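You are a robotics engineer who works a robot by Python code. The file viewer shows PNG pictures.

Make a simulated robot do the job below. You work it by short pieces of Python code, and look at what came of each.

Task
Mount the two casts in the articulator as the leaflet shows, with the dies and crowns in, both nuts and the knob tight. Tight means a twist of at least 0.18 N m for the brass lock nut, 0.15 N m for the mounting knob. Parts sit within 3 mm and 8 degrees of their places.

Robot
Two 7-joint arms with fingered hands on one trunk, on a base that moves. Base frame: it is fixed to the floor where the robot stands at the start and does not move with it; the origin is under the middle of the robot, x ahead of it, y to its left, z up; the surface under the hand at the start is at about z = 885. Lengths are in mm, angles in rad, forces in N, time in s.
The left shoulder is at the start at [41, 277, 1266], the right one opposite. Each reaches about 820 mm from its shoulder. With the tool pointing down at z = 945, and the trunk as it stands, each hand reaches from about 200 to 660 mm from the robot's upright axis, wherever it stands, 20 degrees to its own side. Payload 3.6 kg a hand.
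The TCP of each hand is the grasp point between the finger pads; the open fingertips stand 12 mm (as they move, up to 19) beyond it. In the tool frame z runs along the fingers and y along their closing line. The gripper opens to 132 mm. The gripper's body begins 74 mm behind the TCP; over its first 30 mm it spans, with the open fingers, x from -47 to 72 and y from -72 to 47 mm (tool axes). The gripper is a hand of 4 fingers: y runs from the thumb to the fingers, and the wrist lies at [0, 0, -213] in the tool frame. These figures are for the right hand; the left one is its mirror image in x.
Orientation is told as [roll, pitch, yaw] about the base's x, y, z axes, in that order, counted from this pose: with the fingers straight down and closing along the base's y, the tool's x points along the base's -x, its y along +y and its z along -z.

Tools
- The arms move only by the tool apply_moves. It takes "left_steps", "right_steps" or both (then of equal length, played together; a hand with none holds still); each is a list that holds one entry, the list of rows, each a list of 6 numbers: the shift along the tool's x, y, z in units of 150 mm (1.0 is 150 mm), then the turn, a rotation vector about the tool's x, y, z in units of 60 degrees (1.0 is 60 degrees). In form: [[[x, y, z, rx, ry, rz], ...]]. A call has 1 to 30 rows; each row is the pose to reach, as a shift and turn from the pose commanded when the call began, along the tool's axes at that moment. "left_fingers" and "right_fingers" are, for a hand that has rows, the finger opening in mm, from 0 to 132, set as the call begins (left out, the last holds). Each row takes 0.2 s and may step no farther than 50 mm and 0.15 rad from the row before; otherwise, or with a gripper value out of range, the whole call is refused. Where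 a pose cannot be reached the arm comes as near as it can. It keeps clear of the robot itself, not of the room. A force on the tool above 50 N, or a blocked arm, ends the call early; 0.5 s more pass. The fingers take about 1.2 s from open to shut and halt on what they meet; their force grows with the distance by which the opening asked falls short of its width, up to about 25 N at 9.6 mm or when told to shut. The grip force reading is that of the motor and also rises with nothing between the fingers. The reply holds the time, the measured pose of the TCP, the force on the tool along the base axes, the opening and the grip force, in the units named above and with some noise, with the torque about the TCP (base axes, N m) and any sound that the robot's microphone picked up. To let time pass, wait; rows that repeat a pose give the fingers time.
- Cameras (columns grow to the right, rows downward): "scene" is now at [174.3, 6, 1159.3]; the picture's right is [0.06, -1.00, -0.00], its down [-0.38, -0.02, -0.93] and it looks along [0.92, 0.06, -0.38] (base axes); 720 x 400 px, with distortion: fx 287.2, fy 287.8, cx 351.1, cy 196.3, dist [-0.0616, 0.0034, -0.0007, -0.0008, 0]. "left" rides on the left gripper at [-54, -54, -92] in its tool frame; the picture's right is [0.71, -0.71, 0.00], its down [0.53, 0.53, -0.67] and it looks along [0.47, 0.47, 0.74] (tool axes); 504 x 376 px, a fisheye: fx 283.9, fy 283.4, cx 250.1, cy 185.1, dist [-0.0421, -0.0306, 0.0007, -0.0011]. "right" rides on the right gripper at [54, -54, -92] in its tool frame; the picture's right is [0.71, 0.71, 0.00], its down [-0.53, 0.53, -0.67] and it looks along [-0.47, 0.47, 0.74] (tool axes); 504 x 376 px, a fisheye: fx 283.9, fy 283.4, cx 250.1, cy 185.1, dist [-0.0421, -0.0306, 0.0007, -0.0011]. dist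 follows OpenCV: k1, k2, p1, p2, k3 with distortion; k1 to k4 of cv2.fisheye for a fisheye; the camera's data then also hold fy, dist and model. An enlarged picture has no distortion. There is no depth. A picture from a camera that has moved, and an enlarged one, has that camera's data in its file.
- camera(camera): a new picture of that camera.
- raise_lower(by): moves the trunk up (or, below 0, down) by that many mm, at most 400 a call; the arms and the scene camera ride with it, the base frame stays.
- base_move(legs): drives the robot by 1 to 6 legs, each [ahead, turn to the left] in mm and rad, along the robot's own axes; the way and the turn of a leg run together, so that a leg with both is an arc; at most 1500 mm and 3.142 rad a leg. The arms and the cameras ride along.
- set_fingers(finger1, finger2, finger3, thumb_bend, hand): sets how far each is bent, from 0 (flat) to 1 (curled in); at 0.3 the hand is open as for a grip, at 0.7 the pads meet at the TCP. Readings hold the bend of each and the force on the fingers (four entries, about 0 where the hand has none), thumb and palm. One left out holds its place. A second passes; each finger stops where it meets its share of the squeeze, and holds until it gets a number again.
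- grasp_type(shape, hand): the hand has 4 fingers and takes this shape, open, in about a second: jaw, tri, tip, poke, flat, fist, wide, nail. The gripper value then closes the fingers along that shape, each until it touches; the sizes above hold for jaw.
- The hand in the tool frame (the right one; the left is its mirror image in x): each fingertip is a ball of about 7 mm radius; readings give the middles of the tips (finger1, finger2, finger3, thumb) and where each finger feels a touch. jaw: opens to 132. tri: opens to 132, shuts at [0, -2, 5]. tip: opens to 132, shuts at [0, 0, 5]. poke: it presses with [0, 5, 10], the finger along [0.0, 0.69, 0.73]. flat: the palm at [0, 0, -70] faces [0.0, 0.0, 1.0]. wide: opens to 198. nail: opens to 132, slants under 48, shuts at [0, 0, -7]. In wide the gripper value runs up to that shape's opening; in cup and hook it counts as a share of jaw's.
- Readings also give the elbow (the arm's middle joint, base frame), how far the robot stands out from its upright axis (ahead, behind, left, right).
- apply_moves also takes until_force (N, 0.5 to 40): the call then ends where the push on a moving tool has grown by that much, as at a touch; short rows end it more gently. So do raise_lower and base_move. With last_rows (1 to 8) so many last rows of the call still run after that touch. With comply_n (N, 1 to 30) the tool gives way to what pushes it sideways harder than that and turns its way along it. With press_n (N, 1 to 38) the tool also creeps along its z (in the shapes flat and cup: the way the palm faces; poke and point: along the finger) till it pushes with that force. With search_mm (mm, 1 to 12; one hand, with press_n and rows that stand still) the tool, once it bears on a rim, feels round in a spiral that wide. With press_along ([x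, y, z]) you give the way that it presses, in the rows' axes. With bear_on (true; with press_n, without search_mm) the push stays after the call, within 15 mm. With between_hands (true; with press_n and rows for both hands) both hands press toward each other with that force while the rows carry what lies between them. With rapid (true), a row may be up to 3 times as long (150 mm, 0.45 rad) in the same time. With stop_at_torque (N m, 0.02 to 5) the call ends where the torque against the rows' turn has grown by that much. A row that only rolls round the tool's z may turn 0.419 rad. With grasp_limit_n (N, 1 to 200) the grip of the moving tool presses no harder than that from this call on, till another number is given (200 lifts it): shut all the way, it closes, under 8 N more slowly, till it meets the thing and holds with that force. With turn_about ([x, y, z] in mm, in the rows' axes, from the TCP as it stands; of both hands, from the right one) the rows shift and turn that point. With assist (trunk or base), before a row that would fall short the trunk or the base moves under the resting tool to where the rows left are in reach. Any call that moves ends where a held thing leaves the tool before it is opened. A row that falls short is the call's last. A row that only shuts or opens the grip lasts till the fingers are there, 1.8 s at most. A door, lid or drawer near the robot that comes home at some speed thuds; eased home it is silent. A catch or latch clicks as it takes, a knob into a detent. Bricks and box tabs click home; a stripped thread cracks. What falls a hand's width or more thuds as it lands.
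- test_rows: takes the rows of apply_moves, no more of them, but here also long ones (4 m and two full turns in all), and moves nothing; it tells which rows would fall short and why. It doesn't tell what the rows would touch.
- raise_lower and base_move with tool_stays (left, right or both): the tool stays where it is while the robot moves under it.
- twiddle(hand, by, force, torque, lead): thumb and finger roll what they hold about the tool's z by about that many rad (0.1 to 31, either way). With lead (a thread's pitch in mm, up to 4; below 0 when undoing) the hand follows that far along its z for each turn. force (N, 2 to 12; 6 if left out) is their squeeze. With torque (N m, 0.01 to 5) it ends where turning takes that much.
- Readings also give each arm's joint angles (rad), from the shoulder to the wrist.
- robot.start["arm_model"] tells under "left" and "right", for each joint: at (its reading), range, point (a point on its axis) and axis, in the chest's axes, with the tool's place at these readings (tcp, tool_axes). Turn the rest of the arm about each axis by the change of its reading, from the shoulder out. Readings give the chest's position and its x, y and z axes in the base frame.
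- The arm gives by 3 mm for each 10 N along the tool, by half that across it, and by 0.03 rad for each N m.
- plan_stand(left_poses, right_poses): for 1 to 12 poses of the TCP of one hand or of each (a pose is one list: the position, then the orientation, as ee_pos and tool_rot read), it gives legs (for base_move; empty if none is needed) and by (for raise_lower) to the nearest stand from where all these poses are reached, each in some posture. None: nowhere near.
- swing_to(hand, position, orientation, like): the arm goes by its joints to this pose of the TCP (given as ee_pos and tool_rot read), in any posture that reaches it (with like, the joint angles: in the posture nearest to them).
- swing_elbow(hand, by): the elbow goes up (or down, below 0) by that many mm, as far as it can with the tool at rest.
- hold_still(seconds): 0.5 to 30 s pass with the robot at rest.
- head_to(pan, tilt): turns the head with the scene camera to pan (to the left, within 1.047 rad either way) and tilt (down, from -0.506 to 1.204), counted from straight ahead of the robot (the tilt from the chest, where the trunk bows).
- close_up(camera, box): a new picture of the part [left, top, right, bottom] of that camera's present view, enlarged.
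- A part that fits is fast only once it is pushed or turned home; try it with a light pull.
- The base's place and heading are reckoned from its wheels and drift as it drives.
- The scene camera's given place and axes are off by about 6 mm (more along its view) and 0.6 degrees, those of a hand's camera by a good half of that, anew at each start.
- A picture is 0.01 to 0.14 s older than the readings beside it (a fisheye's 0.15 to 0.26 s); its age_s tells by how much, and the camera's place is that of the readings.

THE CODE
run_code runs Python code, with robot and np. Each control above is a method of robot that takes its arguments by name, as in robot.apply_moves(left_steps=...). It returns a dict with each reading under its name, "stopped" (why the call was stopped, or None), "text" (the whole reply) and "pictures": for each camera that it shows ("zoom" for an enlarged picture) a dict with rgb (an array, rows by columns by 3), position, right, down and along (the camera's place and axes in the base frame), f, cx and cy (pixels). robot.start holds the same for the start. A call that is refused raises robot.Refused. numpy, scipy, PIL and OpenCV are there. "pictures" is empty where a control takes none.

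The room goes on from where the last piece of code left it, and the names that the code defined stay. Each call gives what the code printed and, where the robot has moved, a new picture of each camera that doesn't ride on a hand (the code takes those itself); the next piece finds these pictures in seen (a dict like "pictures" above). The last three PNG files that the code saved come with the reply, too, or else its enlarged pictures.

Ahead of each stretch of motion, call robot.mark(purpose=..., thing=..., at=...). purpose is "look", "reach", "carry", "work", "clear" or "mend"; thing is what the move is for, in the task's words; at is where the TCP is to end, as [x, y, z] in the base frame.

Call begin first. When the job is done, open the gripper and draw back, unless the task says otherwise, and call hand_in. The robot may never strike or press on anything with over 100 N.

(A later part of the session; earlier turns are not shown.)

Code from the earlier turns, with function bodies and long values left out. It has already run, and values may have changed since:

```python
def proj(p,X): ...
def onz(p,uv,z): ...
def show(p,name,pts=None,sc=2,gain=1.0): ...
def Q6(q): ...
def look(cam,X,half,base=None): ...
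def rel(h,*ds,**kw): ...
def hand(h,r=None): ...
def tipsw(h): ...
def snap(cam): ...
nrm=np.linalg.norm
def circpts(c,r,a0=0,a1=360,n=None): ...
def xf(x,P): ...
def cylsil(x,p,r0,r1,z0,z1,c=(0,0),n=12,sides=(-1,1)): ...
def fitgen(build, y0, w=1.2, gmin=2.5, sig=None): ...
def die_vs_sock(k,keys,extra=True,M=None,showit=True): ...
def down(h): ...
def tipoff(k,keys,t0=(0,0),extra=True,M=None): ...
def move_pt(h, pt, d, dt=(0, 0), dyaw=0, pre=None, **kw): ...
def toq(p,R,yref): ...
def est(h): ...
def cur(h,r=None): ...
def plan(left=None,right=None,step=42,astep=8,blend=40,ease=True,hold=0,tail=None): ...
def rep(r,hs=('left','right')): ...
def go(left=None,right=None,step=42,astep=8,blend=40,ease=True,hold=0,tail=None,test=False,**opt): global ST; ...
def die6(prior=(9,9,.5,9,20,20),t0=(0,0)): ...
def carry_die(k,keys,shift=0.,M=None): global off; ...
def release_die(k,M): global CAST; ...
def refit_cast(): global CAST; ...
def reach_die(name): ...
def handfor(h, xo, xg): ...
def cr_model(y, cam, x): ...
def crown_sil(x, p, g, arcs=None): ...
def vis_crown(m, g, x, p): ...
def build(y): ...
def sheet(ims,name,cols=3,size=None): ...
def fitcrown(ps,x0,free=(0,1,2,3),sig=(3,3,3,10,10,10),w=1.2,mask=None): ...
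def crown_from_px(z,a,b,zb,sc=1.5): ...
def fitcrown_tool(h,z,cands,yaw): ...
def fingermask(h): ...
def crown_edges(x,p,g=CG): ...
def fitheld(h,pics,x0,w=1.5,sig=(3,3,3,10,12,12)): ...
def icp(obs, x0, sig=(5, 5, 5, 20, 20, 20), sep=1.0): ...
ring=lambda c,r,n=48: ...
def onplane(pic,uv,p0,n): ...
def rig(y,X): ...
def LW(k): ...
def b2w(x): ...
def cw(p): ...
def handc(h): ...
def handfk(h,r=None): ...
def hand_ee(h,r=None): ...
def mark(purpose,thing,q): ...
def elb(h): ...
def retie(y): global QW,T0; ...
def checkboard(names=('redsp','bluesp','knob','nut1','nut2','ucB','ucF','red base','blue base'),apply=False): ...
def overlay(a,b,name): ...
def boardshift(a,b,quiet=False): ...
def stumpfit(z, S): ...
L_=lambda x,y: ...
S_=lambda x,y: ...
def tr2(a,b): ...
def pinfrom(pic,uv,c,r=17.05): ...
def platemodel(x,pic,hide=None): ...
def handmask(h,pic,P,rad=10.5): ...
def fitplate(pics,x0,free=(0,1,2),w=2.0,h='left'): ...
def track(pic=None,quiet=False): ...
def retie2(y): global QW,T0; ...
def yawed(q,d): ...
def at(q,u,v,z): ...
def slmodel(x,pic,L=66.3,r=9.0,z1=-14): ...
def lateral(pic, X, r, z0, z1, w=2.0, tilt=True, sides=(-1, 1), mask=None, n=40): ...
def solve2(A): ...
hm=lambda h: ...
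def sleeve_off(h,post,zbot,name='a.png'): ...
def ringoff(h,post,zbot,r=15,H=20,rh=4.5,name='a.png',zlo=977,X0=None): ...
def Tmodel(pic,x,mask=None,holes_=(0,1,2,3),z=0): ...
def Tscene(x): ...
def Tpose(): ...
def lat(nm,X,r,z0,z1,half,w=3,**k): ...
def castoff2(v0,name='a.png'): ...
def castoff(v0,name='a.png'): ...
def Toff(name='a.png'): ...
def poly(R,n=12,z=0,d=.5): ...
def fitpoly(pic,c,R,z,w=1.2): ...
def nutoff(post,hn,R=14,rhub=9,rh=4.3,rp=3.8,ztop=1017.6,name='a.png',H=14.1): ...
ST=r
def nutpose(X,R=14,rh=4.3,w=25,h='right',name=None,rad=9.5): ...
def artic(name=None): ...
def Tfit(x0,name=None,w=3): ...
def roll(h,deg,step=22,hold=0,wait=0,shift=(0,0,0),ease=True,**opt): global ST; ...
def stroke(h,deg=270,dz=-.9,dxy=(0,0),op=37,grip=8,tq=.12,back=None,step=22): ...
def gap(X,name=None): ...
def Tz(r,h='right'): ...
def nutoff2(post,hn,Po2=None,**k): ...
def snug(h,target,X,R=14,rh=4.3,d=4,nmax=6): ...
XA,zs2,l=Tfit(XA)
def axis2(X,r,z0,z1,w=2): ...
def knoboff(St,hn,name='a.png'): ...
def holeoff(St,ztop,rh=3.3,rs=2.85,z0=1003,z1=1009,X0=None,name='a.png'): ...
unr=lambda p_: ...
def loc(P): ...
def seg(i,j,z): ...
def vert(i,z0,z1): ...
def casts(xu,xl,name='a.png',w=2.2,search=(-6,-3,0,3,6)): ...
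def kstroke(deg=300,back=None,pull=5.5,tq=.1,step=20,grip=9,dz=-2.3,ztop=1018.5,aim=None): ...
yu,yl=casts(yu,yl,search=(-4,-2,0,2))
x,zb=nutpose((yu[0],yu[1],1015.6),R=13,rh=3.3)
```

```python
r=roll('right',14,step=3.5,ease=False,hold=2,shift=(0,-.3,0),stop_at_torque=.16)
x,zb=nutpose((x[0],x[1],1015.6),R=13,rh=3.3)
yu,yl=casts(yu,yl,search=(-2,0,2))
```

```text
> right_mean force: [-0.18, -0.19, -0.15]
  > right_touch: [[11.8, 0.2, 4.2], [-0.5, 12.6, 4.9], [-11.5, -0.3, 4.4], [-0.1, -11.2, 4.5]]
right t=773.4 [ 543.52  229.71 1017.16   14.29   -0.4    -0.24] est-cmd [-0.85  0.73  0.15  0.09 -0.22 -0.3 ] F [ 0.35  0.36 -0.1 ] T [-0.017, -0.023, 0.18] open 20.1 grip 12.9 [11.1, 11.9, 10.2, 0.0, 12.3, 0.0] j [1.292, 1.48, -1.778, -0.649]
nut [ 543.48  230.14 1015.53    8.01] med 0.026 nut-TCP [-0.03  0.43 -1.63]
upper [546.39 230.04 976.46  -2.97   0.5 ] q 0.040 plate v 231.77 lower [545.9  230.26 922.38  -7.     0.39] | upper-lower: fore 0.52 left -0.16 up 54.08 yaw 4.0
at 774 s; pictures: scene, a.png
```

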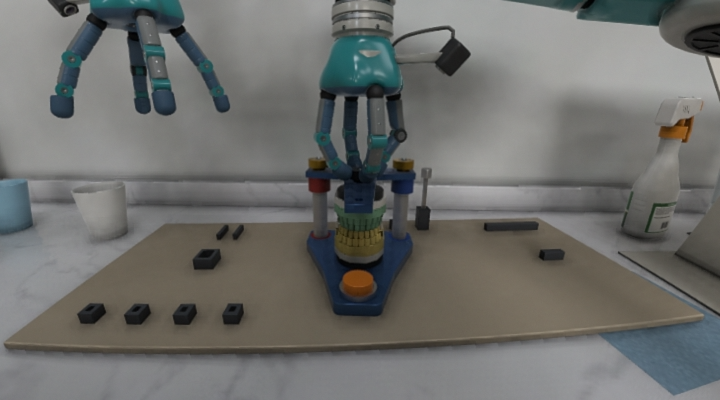

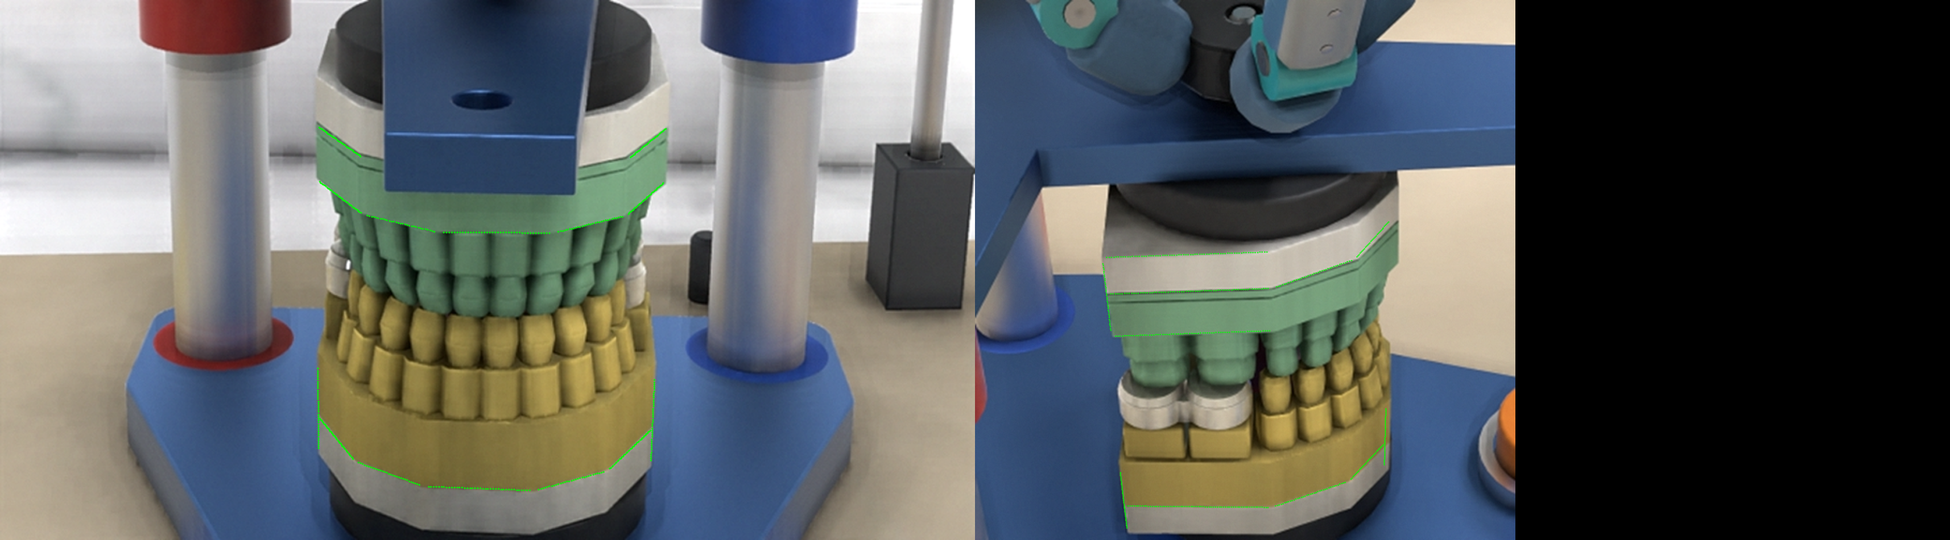

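```python
r=roll('right',8,step=2.7,ease=False,hold=2,stop_at_torque=.1)
x,zb=nutpose((x[0],x[1],1015.6),R=13,rh=3.3)
yu,yl=casts(yu,yl,search=(-2,0,2))
```

```text
> right_mean force: [-0.47, -0.63, -0.23]
  > right_touch: [[11.9, -0.1, 4.2], [0.0, 13.6, 4.9], [-11.8, 0.1, 3.7], [-0.4, -11.1, 4.9]]
right t=775.1 [ 543.6   229.6  1017.39    6.62    0.01   -0.02] est-cmd [-0.77  0.62  0.38  0.43  0.18 -0.08] F [-0.14 -0.43  0.2 ] T [-0.018, -0.013, 0.24] open 20.1 grip 13.3 [11.0, 11.8, 10.4, 0.0, 12.5, 0.0] j [1.292, 1.478, -1.78, -0.518]
nut [ 543.74  230.23 1015.48   21.65] med 0.036 nut-TCP [ 0.14  0.63 -1.92]
upper [546.43 229.98 976.49  -2.94   0.45] q 0.038 plate v 231.71 lower [545.91 230.19 922.39  -6.99   0.31] | upper-lower: fore 0.54 left -0.14 up 54.10 yaw 4.1
at 775 s; pictures: scene, a.png
```

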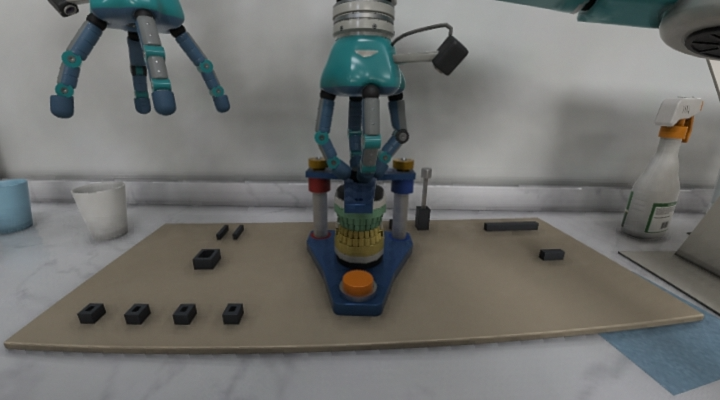

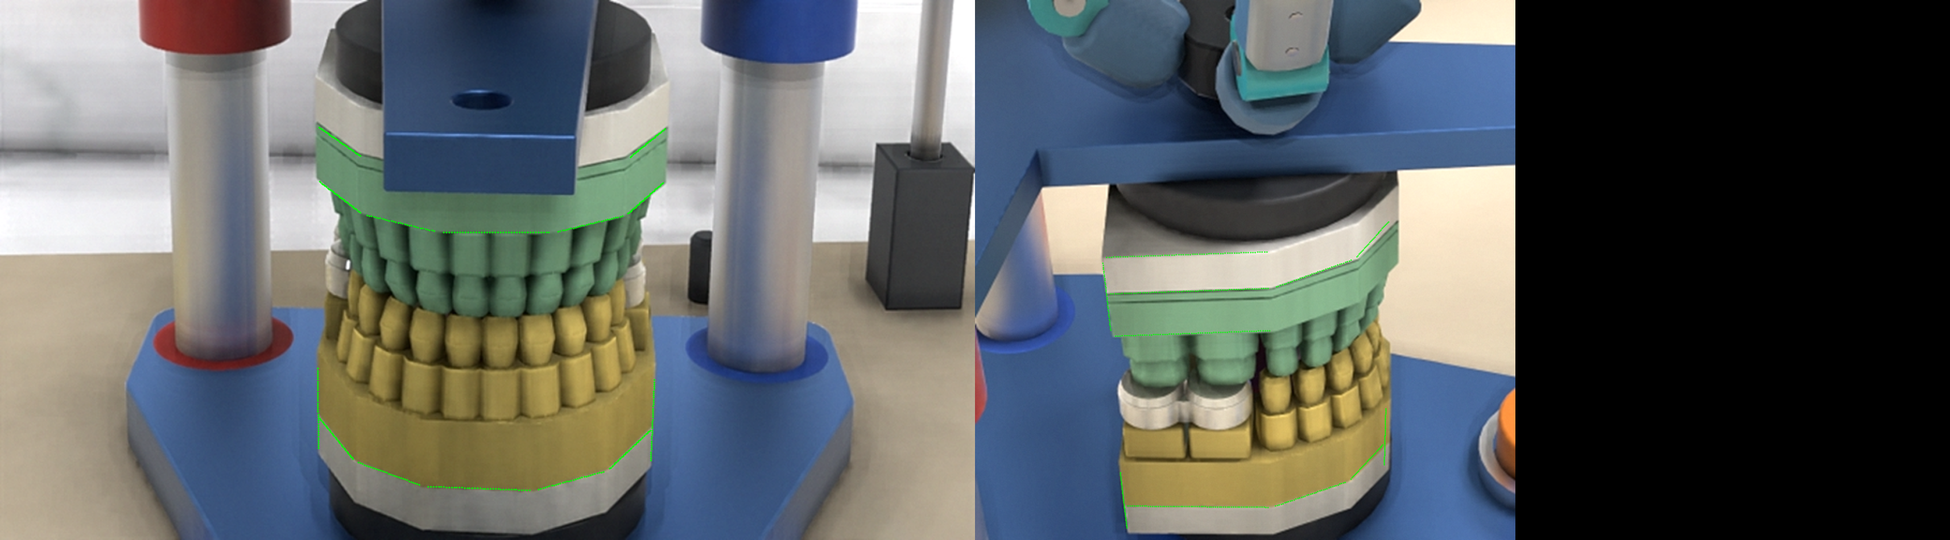

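```python
sc=snap('scene');br=snap('right');bl=snap('left')
P0=np.array([657,119.5,960])
ims=[show(zb,None,sc=2,gain=1.2),show(look('scene',P0,55,sc),None,sc=2,gain=1.3),show(br,None,sc=2),show(bl,None,sc=2)]
sheet(ims,'a.png',cols=2,size=900)
```

```text
at 775 s; pictures: a.png
```

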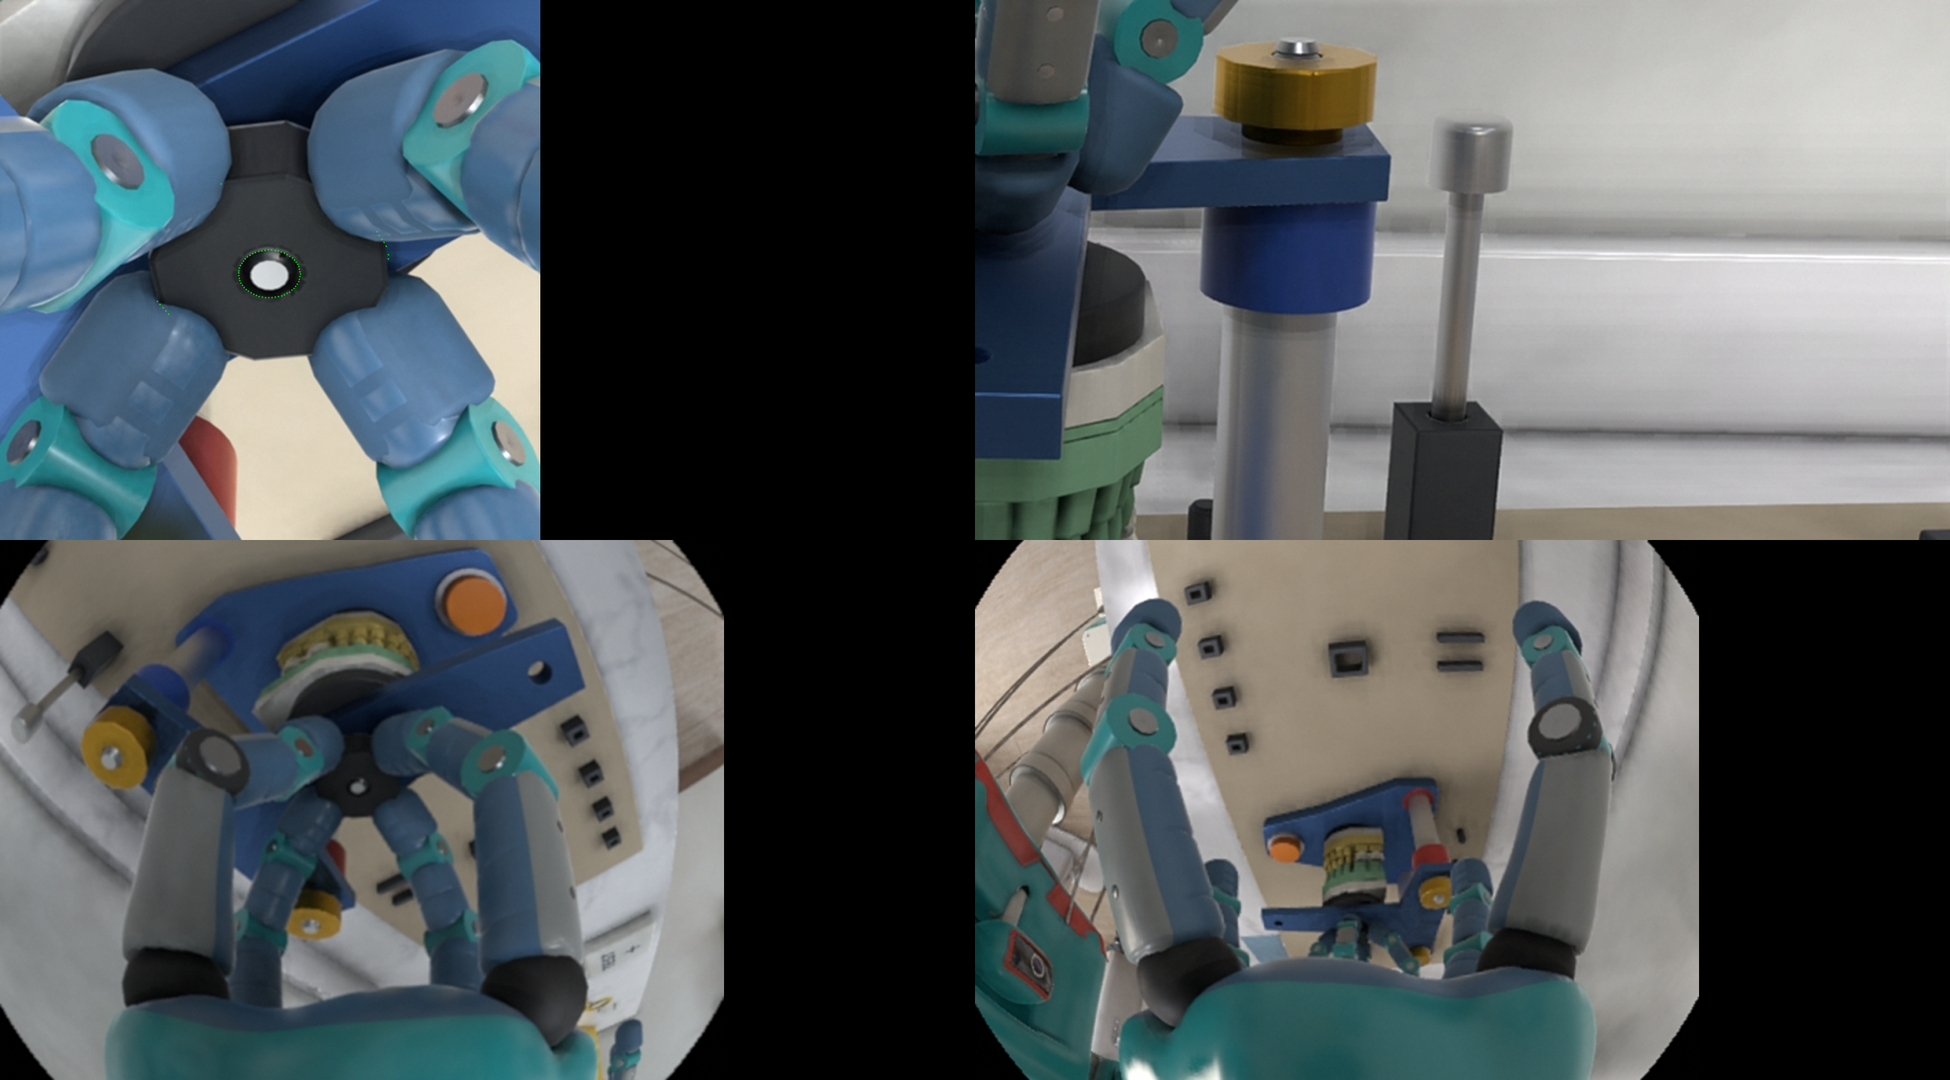

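```python
track()
sc=snap('scene');br=snap('right')
Xp=np.array([657,119.5,960.])
for it in range(2):
    zs=look('scene',Xp,45,sc);zr=look('right',Xp,45,br)
    A=[lateral(p_,Xp,3.25,933,975,w=2.5) for p_ in (zs,zr)];print(A)
    Xp[:2]+=solve2(A)
print(Xp)
A=[lateral(p_,[Xp[0],Xp[1],985],8,980,990,w=2,tilt=False) for p_ in (zs,zr)];print('head',Xp[:2]+solve2(A))
sheet([show(zs,None,sc=2,gain=1.2),show(zr,None,sc=2,gain=1.2)],'a.png',cols=2,size=900)
XA,zs_,l_=Tfit(XA);print('XA',XA,'hole',xf(XA,np.array([[-126,0,0.]])))
print(elb('right'),ST['right_joint angles'])
```

```text
board step [-0.33 -0.16 -0.05] 7 total [ 25.64 -12.13] 4.41 deg
  fit [-0.52  0.03  0.14] med 0.027 n 83
  fit [-0.59  0.04  0.08] med 0.076 n 80
[(array([0.31, 0.95]), np.float64(-0.5173442463063245), np.float64(0.0005854599900686132)), (array([0.3 , 0.95]), np.float64(-0.5918703007597421), np.float64(0.0007884597544752614))]
  fit [0.1  0.04 0.18] med 0.026 n 83
  fit [-0.02  0.09  0.21] med 0.058 n 78
[(array([0.31, 0.95]), np.float64(0.10008958956236441), np.float64(0.0008836675030473362)), (array([0.3 , 0.95]), np.float64(-0.019777441105547643), np.float64(0.0018647586985251542))]
[672.82 113.83 960.  ]
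  fit [-0.07  0.    0.01] med 0.020 n 71
  fit [-0.01  0.    0.21] med 0.213 n 29
head [667.24 115.6 ]
  fit [ 605.65  225.45 1001.5    -5.4     0.04   -0.26] med 0.123 mm n 1191
XA [ 605.65  225.45 1001.5    -5.4     0.04   -0.26] hole [[ 480.21  237.32 1000.95]]
[ 402.68  -18.85 1174.5 ] [1.553, 0.347, -1.042, 1.292, 1.478, -1.78, -0.518]
at 775 s; pictures: a.png
```

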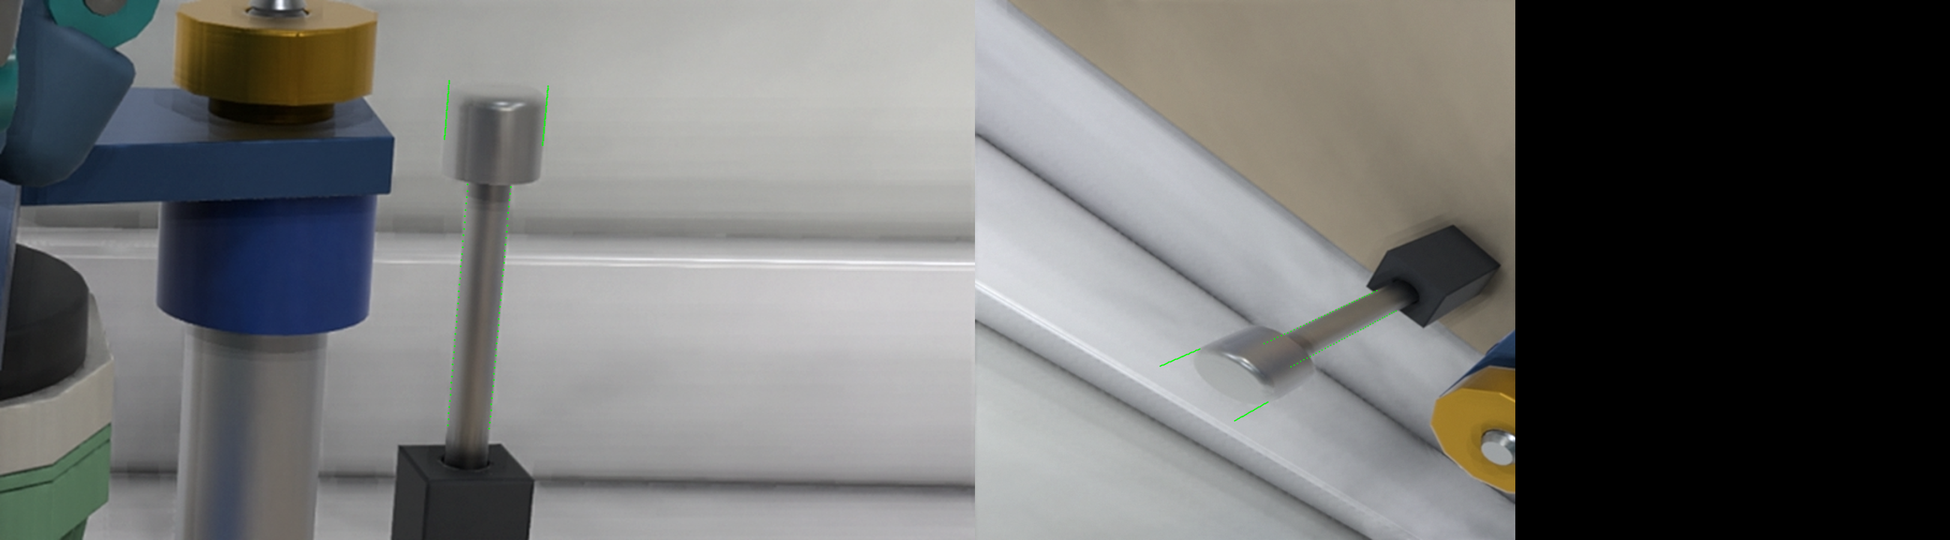

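```python
zs=look('scene',(657,119,960),45,sc);zr=look('right',(657,119,960),45,br)
def pinmodel(y,pic):
    X=np.array([y[0],y[1],992.5])
    a=cylsil(Q6(X),pic,3.4,3.4,-60,-24,n=30);b=cylsil(Q6(X),pic,8,8,-13,-3,n=12)
    return a[0]+X,a[1]
print(onz(zr,proj(zr,np.array([657,119,992.5])).ravel(),992.5))
for p_ in (zs,zr):
    p_['_ov']=[proj(p_,np.array([656.8,119,992.5])+circpts((0,0,0),6)[0]),proj(p_,np.array([656.8,119,978.5])+circpts((0,0,0),8)[0]),proj(p_,np.array([656.8,119,928.3])+circpts((0,0,0),4)[0])]
sheet([show(zs,None,sc=2,gain=1.2),show(zr,None,sc=2,gain=1.2)],'a.png',cols=2,size=900)
c=cur('right');print(c)
go(right=[at(c,544,229,1058),(640,128,1058,0,0,0),(656.8,119,1022,0,0,0)],tail=[10,10,9],test=True)
```

```text
[657.  119.  992.5]
[ 544.7   229.15 1017.02    6.24   -0.18    0.06]
rows 10 every row is in reach
at 775 s; pictures: scene, a.png
```

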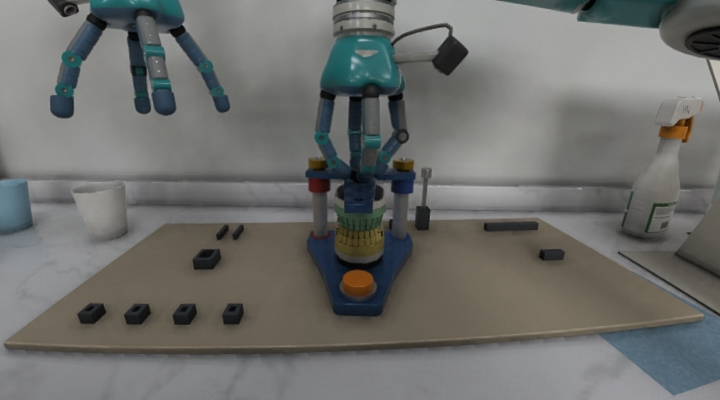

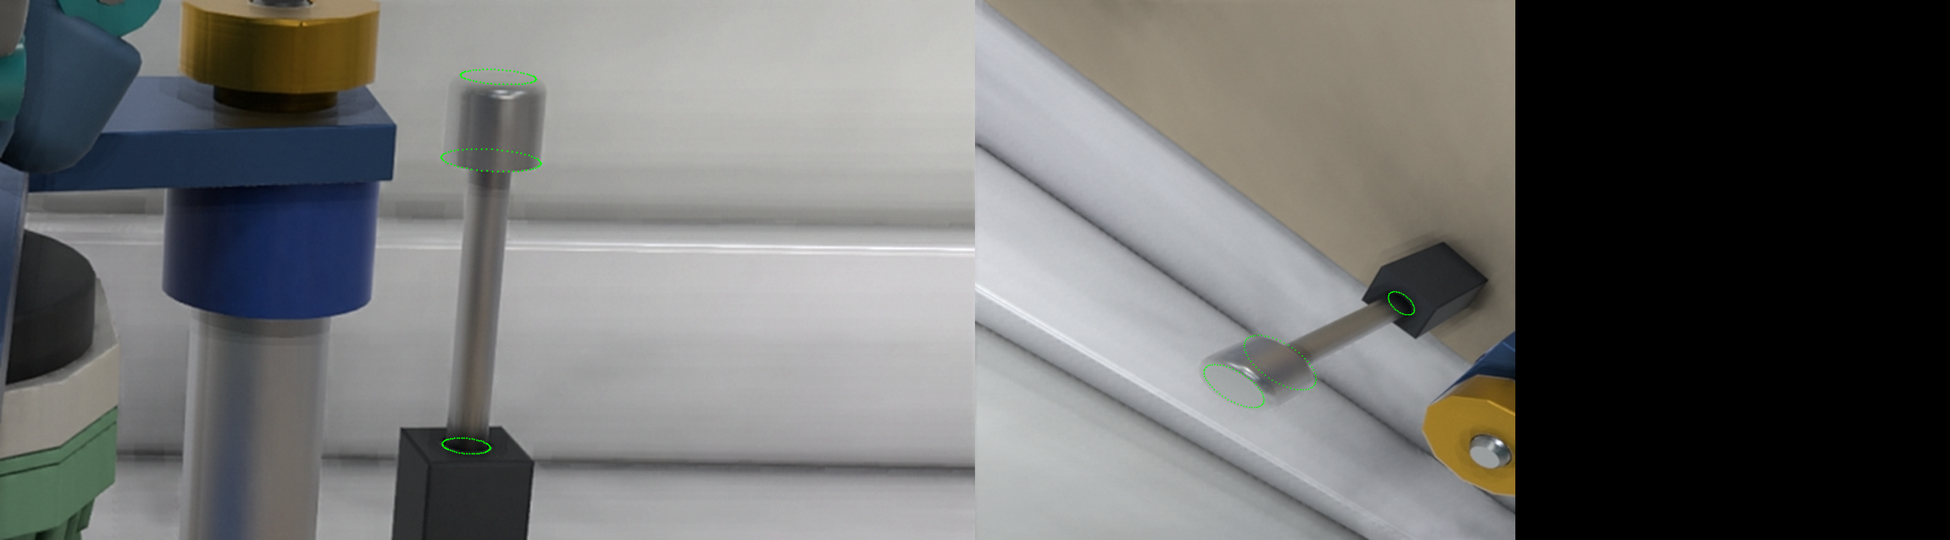

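```python
mark('clear','mounting knob',(544,229,1058))
roll('right',-5,step=2.5,ease=False,hold=1,right_fingers=38)
mark('reach','incisal pin',(656.8,118.8,993))
c=cur('right')
r=go(right=[at(c,545,229,1060),(650,124,1060,0,0,0),(656.8,118.8,1020,0,0,0)],tail=[12,10,5],hold=2)
print(elb('right'))
sc=snap('scene');br=snap('right');p,Rm=hand('right')
Xp=np.array([656.8,118.8,960.])
zs=look('scene',Xp+[0,0,10],40,sc);zr=look('right',Xp+[0,0,15],36,br)
A=[lateral(p_,Xp,3.4,933,972,w=2.5) for p_ in (zs,zr)];print(A,Xp[:2]+solve2(A))
sheet([show(zs,None,sc=2,gain=1.2),show(zr,None,sc=2,gain=1.2)],'a.png',cols=2,size=900)
```

```text
right t=776.2 [ 543.49  230.14 1017.64   10.91    0.02    0.08] est-cmd [-1.21  0.99  0.62 -0.33  0.2   0.02] F [-0.05 -0.31  0.2 ] T [0.01, 0.002, 0.01] open 37.8 grip 0.1 [0.0, 0.1, 0.1, 0.1, 0.1, 0.0] j [1.29, 1.48, -1.78, -0.593]
  > right_mean force: [-0.51, 0.48, -0.18]
right t=778.6 [655.44 118.65 993.29  -0.15   0.18   0.09] est-cmd [-1.36 -0.15  0.29 -0.15  0.18  0.09] F [-0.17 -0.23 -0.7 ] T [-0.013, 0.018, -0.01] open 37.9 grip 0.1 [0.0, 0.1, 0.1, 0.2, 0.1, 0.0] j [0.768, 1.473, -1.677, -0.942]
[ 405.8   -27.77 1181.1 ]
  fit [-0.51  0.01 -0.79] med 0.024 n 83
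  fit [-1.37 -0.14  0.05] med 0.035 n 79
[(array([0.32, 0.95]), np.float64(-0.507746484210395), np.float64(0.00024704133009685445)), (array([-0.69,  0.72]), np.float64(-1.3744776816481836), np.float64(-0.0027136218841872116))] [657.86 117.91]
at 779 s; pictures: scene, a.png
```

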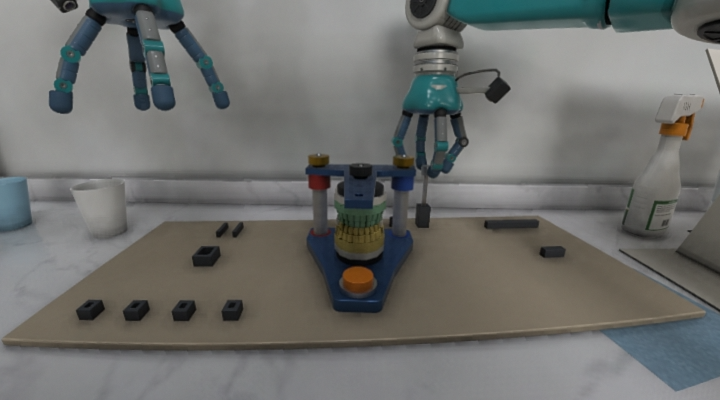

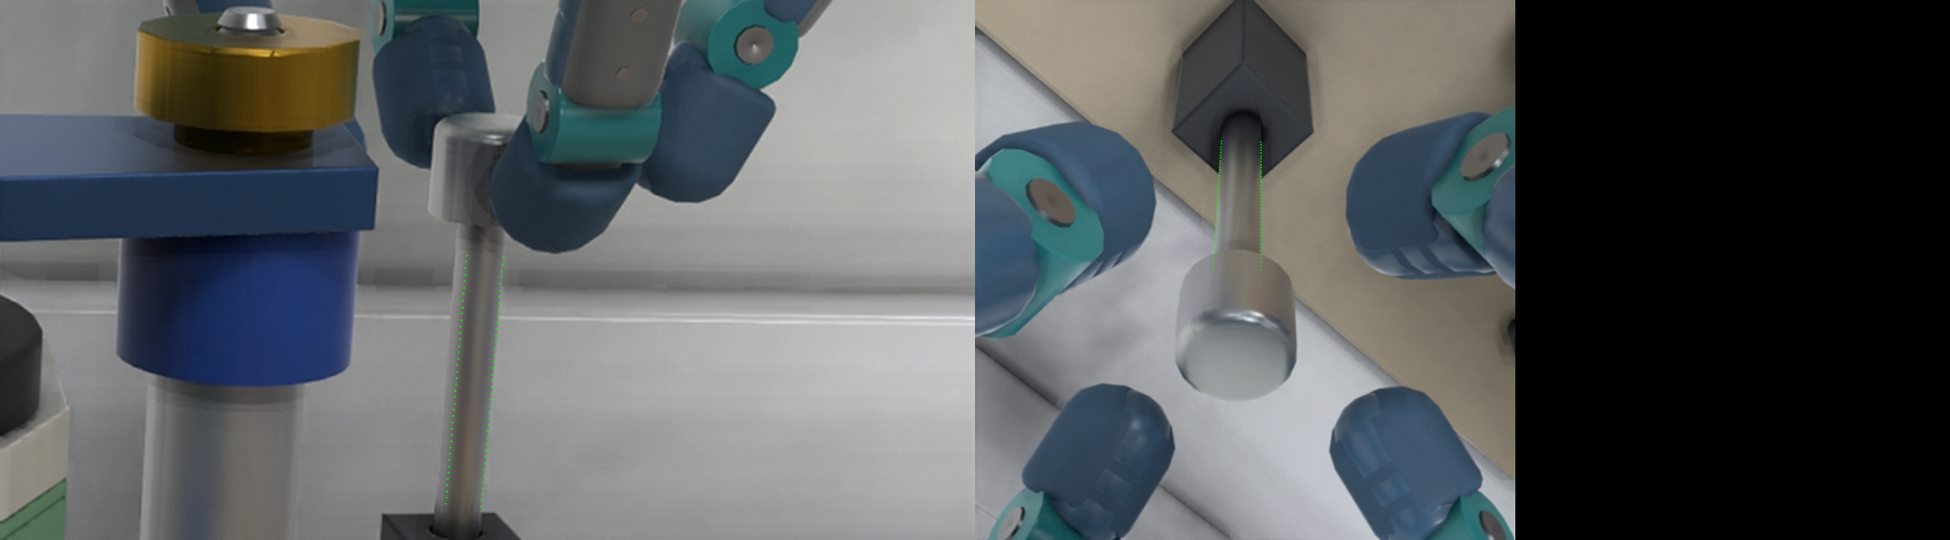

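```python
zr=look('right',(657.5,118.5,985),26,br)
def hb(y):
    X=np.array([y[0],y[1],y[2]]);o=zr['position'];a0=np.arctan2(o[1]-y[1],o[0]-y[0])
    th=a0+np.radians(np.arange(-70,71,4.));e=np.c_[np.cos(th),np.sin(th),0*th];t=np.c_[-np.sin(th),np.cos(th),0*th]
    s=cylsil(Q6(X),zr,8,8,-13,-3,n=14);sh=cylsil(Q6(X),zr,3.45,3.45,-60,-26,n=20)
    return [(zr,np.r_[X+8*e-[0,0,14],X+s[0],X+sh[0]],np.r_[t,s[1],sh[1]])]
y=fitgen(hb,[658,118.5,992.5],w=1.5,gmin=1.0,sig=[5,5,.3]);print(y,y-hand('right')[0])
show(zr,'a.png',sc=2,gain=1.2);print(tipsw('right'))
```

```text
fit [658.21 118.4  991.71] med 0.026 n 107
[658.21 118.4  991.71] [ 2.77 -0.25 -1.58]
[[630.23 118.13 988.22]
 [655.1  144.56 988.87]
 [681.53 118.39 988.15]
 [655.26  92.46 988.21]]
at 779 s; pictures: a.png
```

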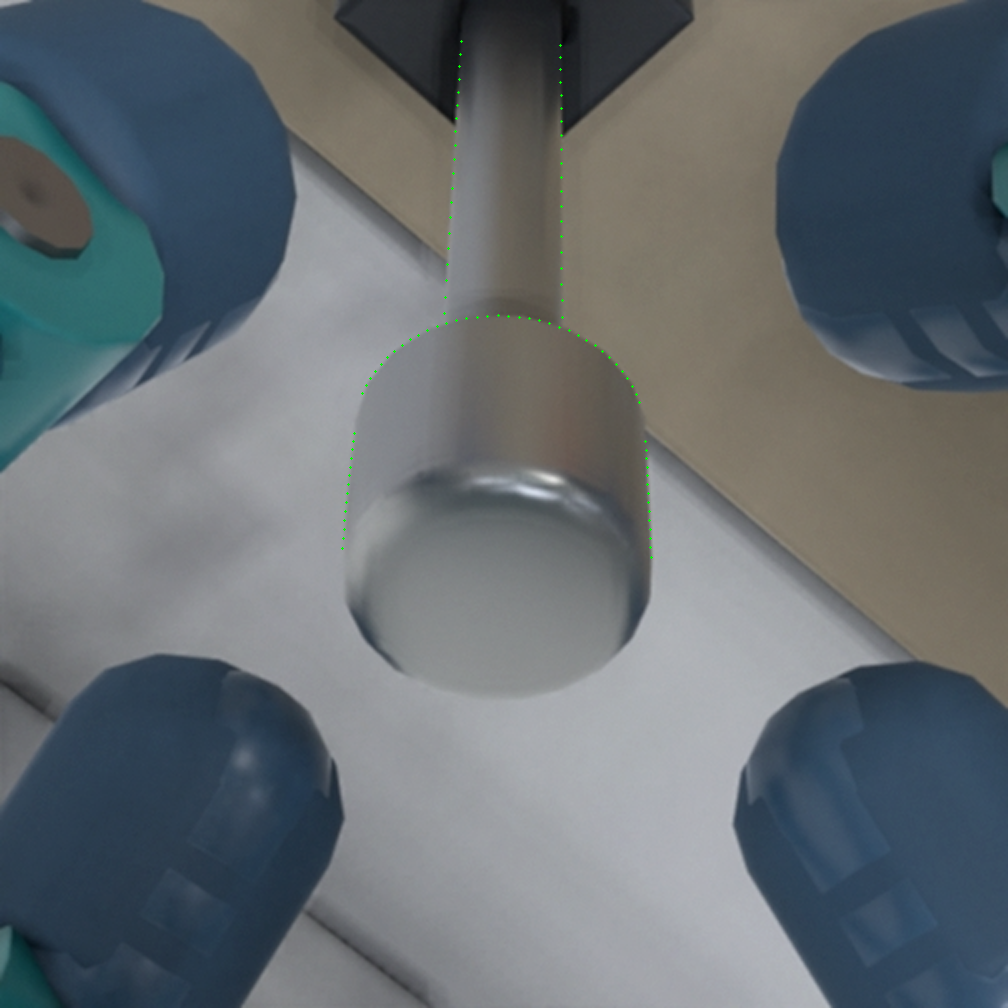

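```python
r=rel('right',(2.6,-.25,-1.6),ease=False,hold=5,right_fingers=0,grasp_limit_n=9)
br=snap('right');zr=look('right',(658.2,118.4,975),36,br);zs=look('scene',(658.2,118.4,960),45)
A=[lateral(p_,[658.2,118.4,960],3.45,933,966,w=1.6) for p_ in (zs,zr)];print(A,np.array([658.2,118.4])+solve2(A))
sheet([show(zs,None,sc=2,gain=1.2),show(zr,None,sc=2,gain=1.2)],'a.png',cols=2,size=900)
c=cur('right')
go(right=[at(c,c[0],c[1],1045),(600,112,1105,0,0,0),(510,190,1122,0,0,0),(480,237.3,1118,0,0,0)],test=True,step=35)
```

```text
> right_mean force: [0.12, 0.27, 0.17]
  > right_touch: [[8.9, 1.4, 4.9], [1.4, 9.7, 4.8], [-6.4, 1.5, 5.6], [1.2, -6.0, 5.0]]
right t=780.3 [658.37 118.71 991.06  -0.18   0.16   0.14] est-cmd [-1.03  0.16 -0.34 -0.18  0.16  0.14] F [ 0.02  0.51 -1.  ] T [0.011, -0.008, -0.02] open 10.7 grip 9.1 [9.0, 8.8, 8.2, 0.1, 7.9, 0.0] j [0.738, 1.471, -1.672, -0.958]
  fit [ 0.3   0.32 -0.16] med 0.033 n 83
  fit [ 1.43  0.76 -0.03] med 0.042 n 73
[(array([0.31, 0.95]), np.float64(0.30430462801011804), np.float64(0.006417045372257888)), (array([-0.7 ,  0.71]), np.float64(1.4341037674707784), np.float64(0.015193301177406764))] [656.92 119.15]
rows 10 every row is in reach
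at 780 s; pictures: scene, a.png
```

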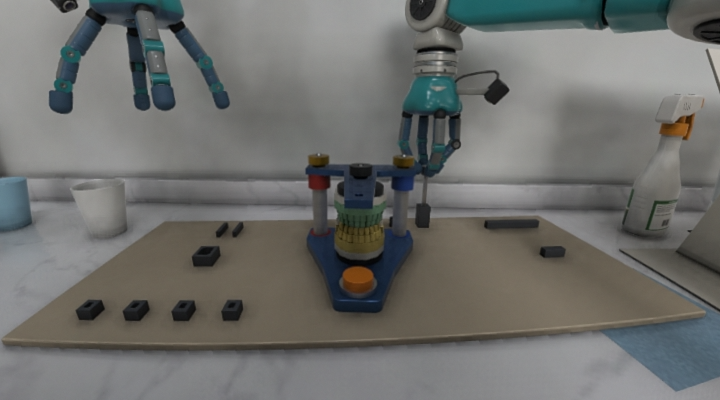

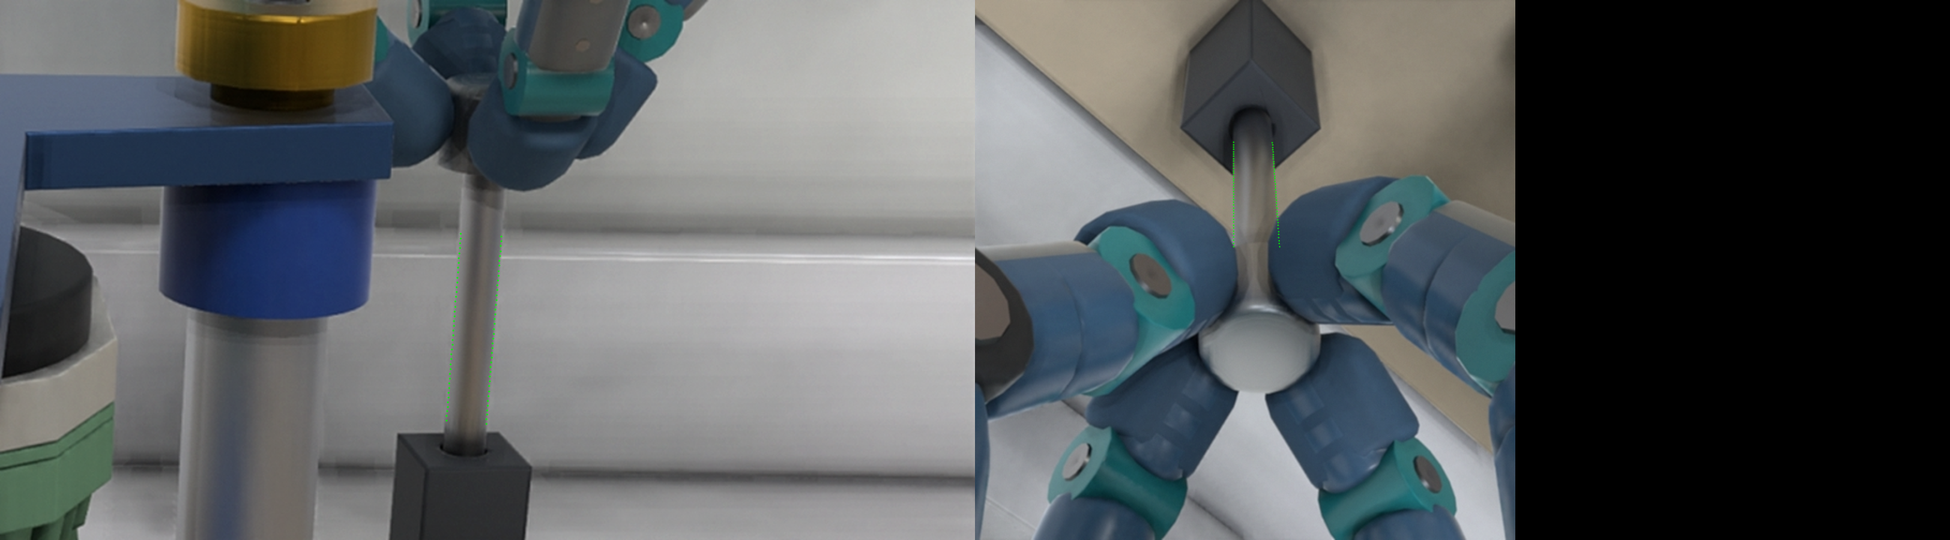

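```python
mark('carry','incisal pin',(480,237.3,1015))
r=rel('right',(-.6,.2,50),step=14,until_force=6)
p,Rm=hand('right');zs=look('scene',(p[0],p[1],p[2]-55),62)
print(p)
zs['_ov']=[proj(zs,np.array([[p[0],p[1]-8+k*.5,p[2]-d] for d in (85,90,95,100) for k in range(6)]))]
show(zs,'a.png',sc=2,gain=1.2);
```

```text
> right_touch: [[7.9, 0.8, 4.9], [1.3, 9.2, 4.7], [-5.4, 0.1, 4.4], [1.1, -5.4, 4.4]]
right t=782.7 [ 656.77  118.04 1043.2    -0.16    0.2     0.08] est-cmd [-2.03 -0.71  1.8  -0.16  0.2   0.08] F [-0.46 -0.27 -0.3 ] T [-0.002, -0.051, -0.01] open 10.8 grip 8.4 [8.8, 8.7, 7.8, 0.0, 8.0, 0.1] j [0.709, 1.518, -1.738, -0.97]
[ 656.77  118.04 1043.2 ]
at 783 s; pictures: scene, a.png
```

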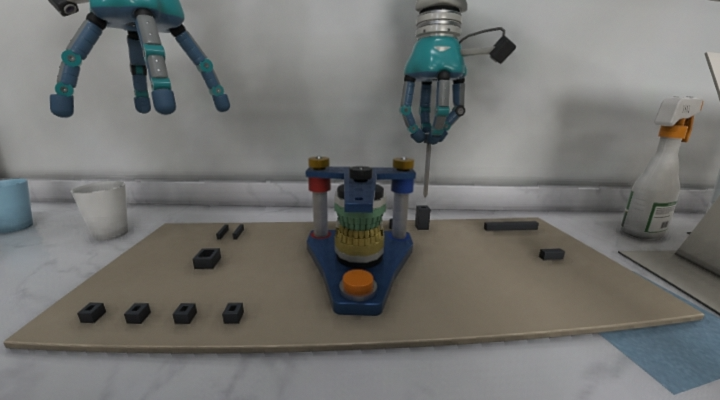

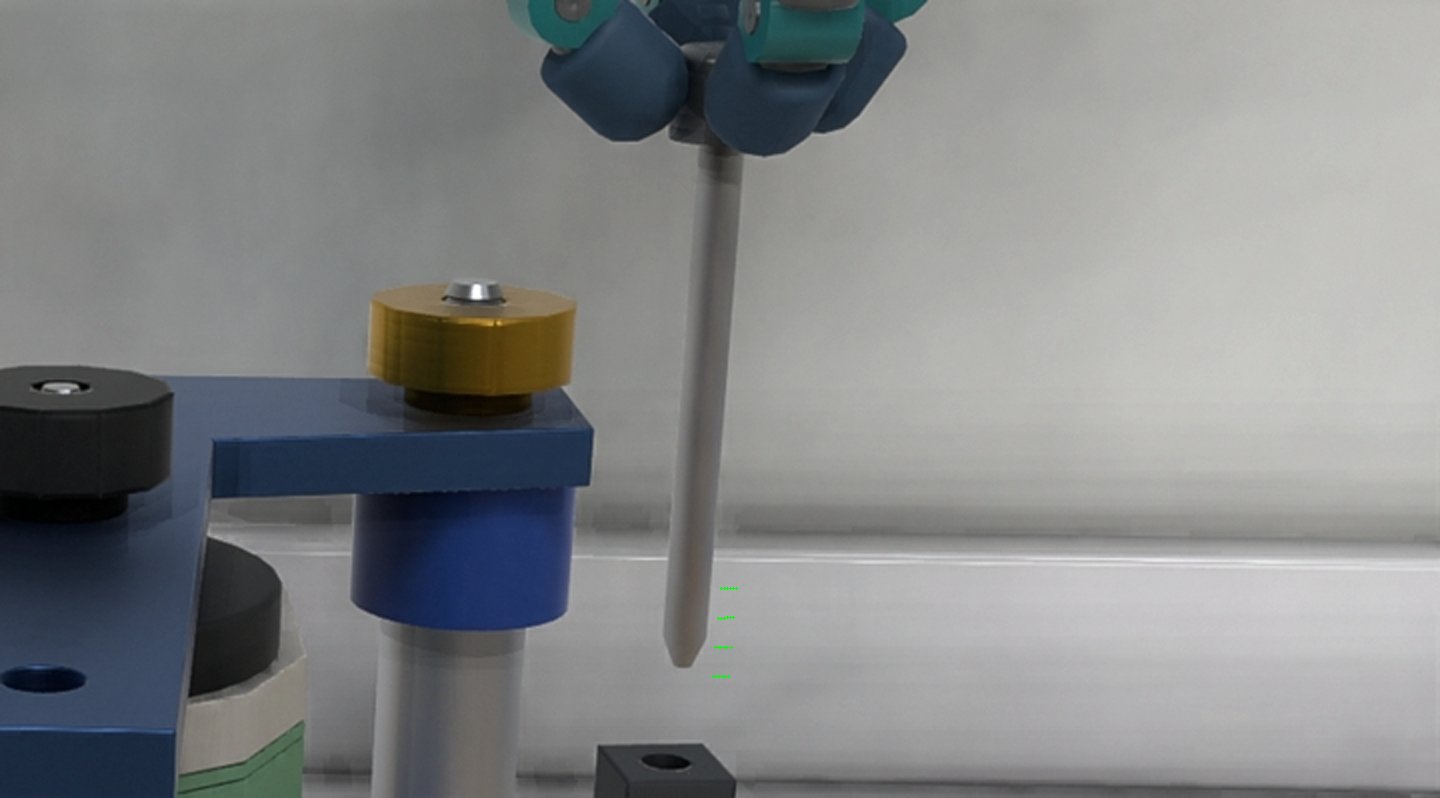

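```python
r=go(right=[(600,104,1112,0,0,0),(505,190,1126,0,0,0),(480.5,237,1117,0,0,0)],step=38,tail=[6,3],hold=3)
print(elb('right'))
def pinhole(H,name='a.png',w=2.5,L=98.3):
    p,Rm=hand('right');tip=p+Rm@np.array([0,0,L]);sc=snap('scene');bl=snap('left')
    zs=look('scene',(H[0],H[1],1018),34,sc);zl=look('left',(H[0],H[1],1018),36,bl);A=[];B=[];S=[]
    Xp=np.array([tip[0],tip[1],tip[2]+5]);X0=np.array([H[0],H[1],1001.4])
    for it in range(2):
        A=[];B=[];S=[]
        for pic in (zs,zl):
            pic['_ov']=[]
            d=X0[:2]-pic['position'][:2];d/=nrm(d);nv=np.array([-d[1],d[0],0]);P,T=circpts((0,0,0),3.9,n=60)
            y=fitgen(lambda y:[(pic,X0+P+y[0]*nv+np.array([0,0,y[1]]),T)],[0,0],w=w if it==0 else 1.2,gmin=1.5)
            A.append((nv[:2],y[0]));b=lateral(pic,Xp,3.45,Xp[2]+1,Xp[2]+34,w=w if it==0 else 1.2);B.append(b[:2]);S.append((b[0],b[2]))
        X0[:2]+=solve2(A);Xp[:2]+=solve2(B)
    sl=solve2(S);print('hole',X0,'pin',Xp,'slope deg',np.degrees(sl),'hole-pin',X0[:2]-Xp[:2])
    sheet([show(zs,None,sc=2,gain=1.4),show(zl,None,sc=2,gain=1.3)[::-1,::-1]],name,cols=2,size=950);return X0,Xp,sl
H,Xp,sl=pinhole((480.2,237.3))
```

```text
> right_mean force: [-0.2, 0.07, -0.63]
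  > right_touch: [[8.9, 0.9, 4.5], [0.8, 8.6, 4.6], [-6.1, 0.9, 5.2], [1.1, -5.7, 5.0]]
right t=785.5 [ 478.3   237.6  1107.57   -0.1     0.06   -0.11] est-cmd [-2.2   0.6  -0.43 -0.1   0.06 -0.11] F [-0.64  0.2  -0.7 ] T [0.01, 0.002, 0.0] open 10.5 grip 8.8 [8.6, 8.0, 7.7, 0.1, 6.6, 0.1] j [1.496, 1.812, -1.756, -0.199]
[ 393.97  -33.67 1263.6 ]
  fit [ 0.1  -0.23] med 0.041 n 60
  fit [-0.33  0.59 -0.03] med 0.080 n 83
  fit [ 0.14 -0.84] med 0.056 n 60
  fit [ 1.46 -1.2  -0.08] med 0.034 n 62
  fit [-0.   -0.29] med 0.043 n 60
  fit [-0.06  0.73 -0.01] med 0.074 n 83
  fit [-0.   -0.76] med 0.054 n 60
  fit [ 0.01 -1.23 -0.08] med 0.033 n 61
hole [ 480.37  237.38 1001.4 ] pin [ 479.85  237.19 1014.27] slope deg [-1.2   0.94] hole-pin [0.52 0.19]
at 786 s; pictures: scene, a.png
```

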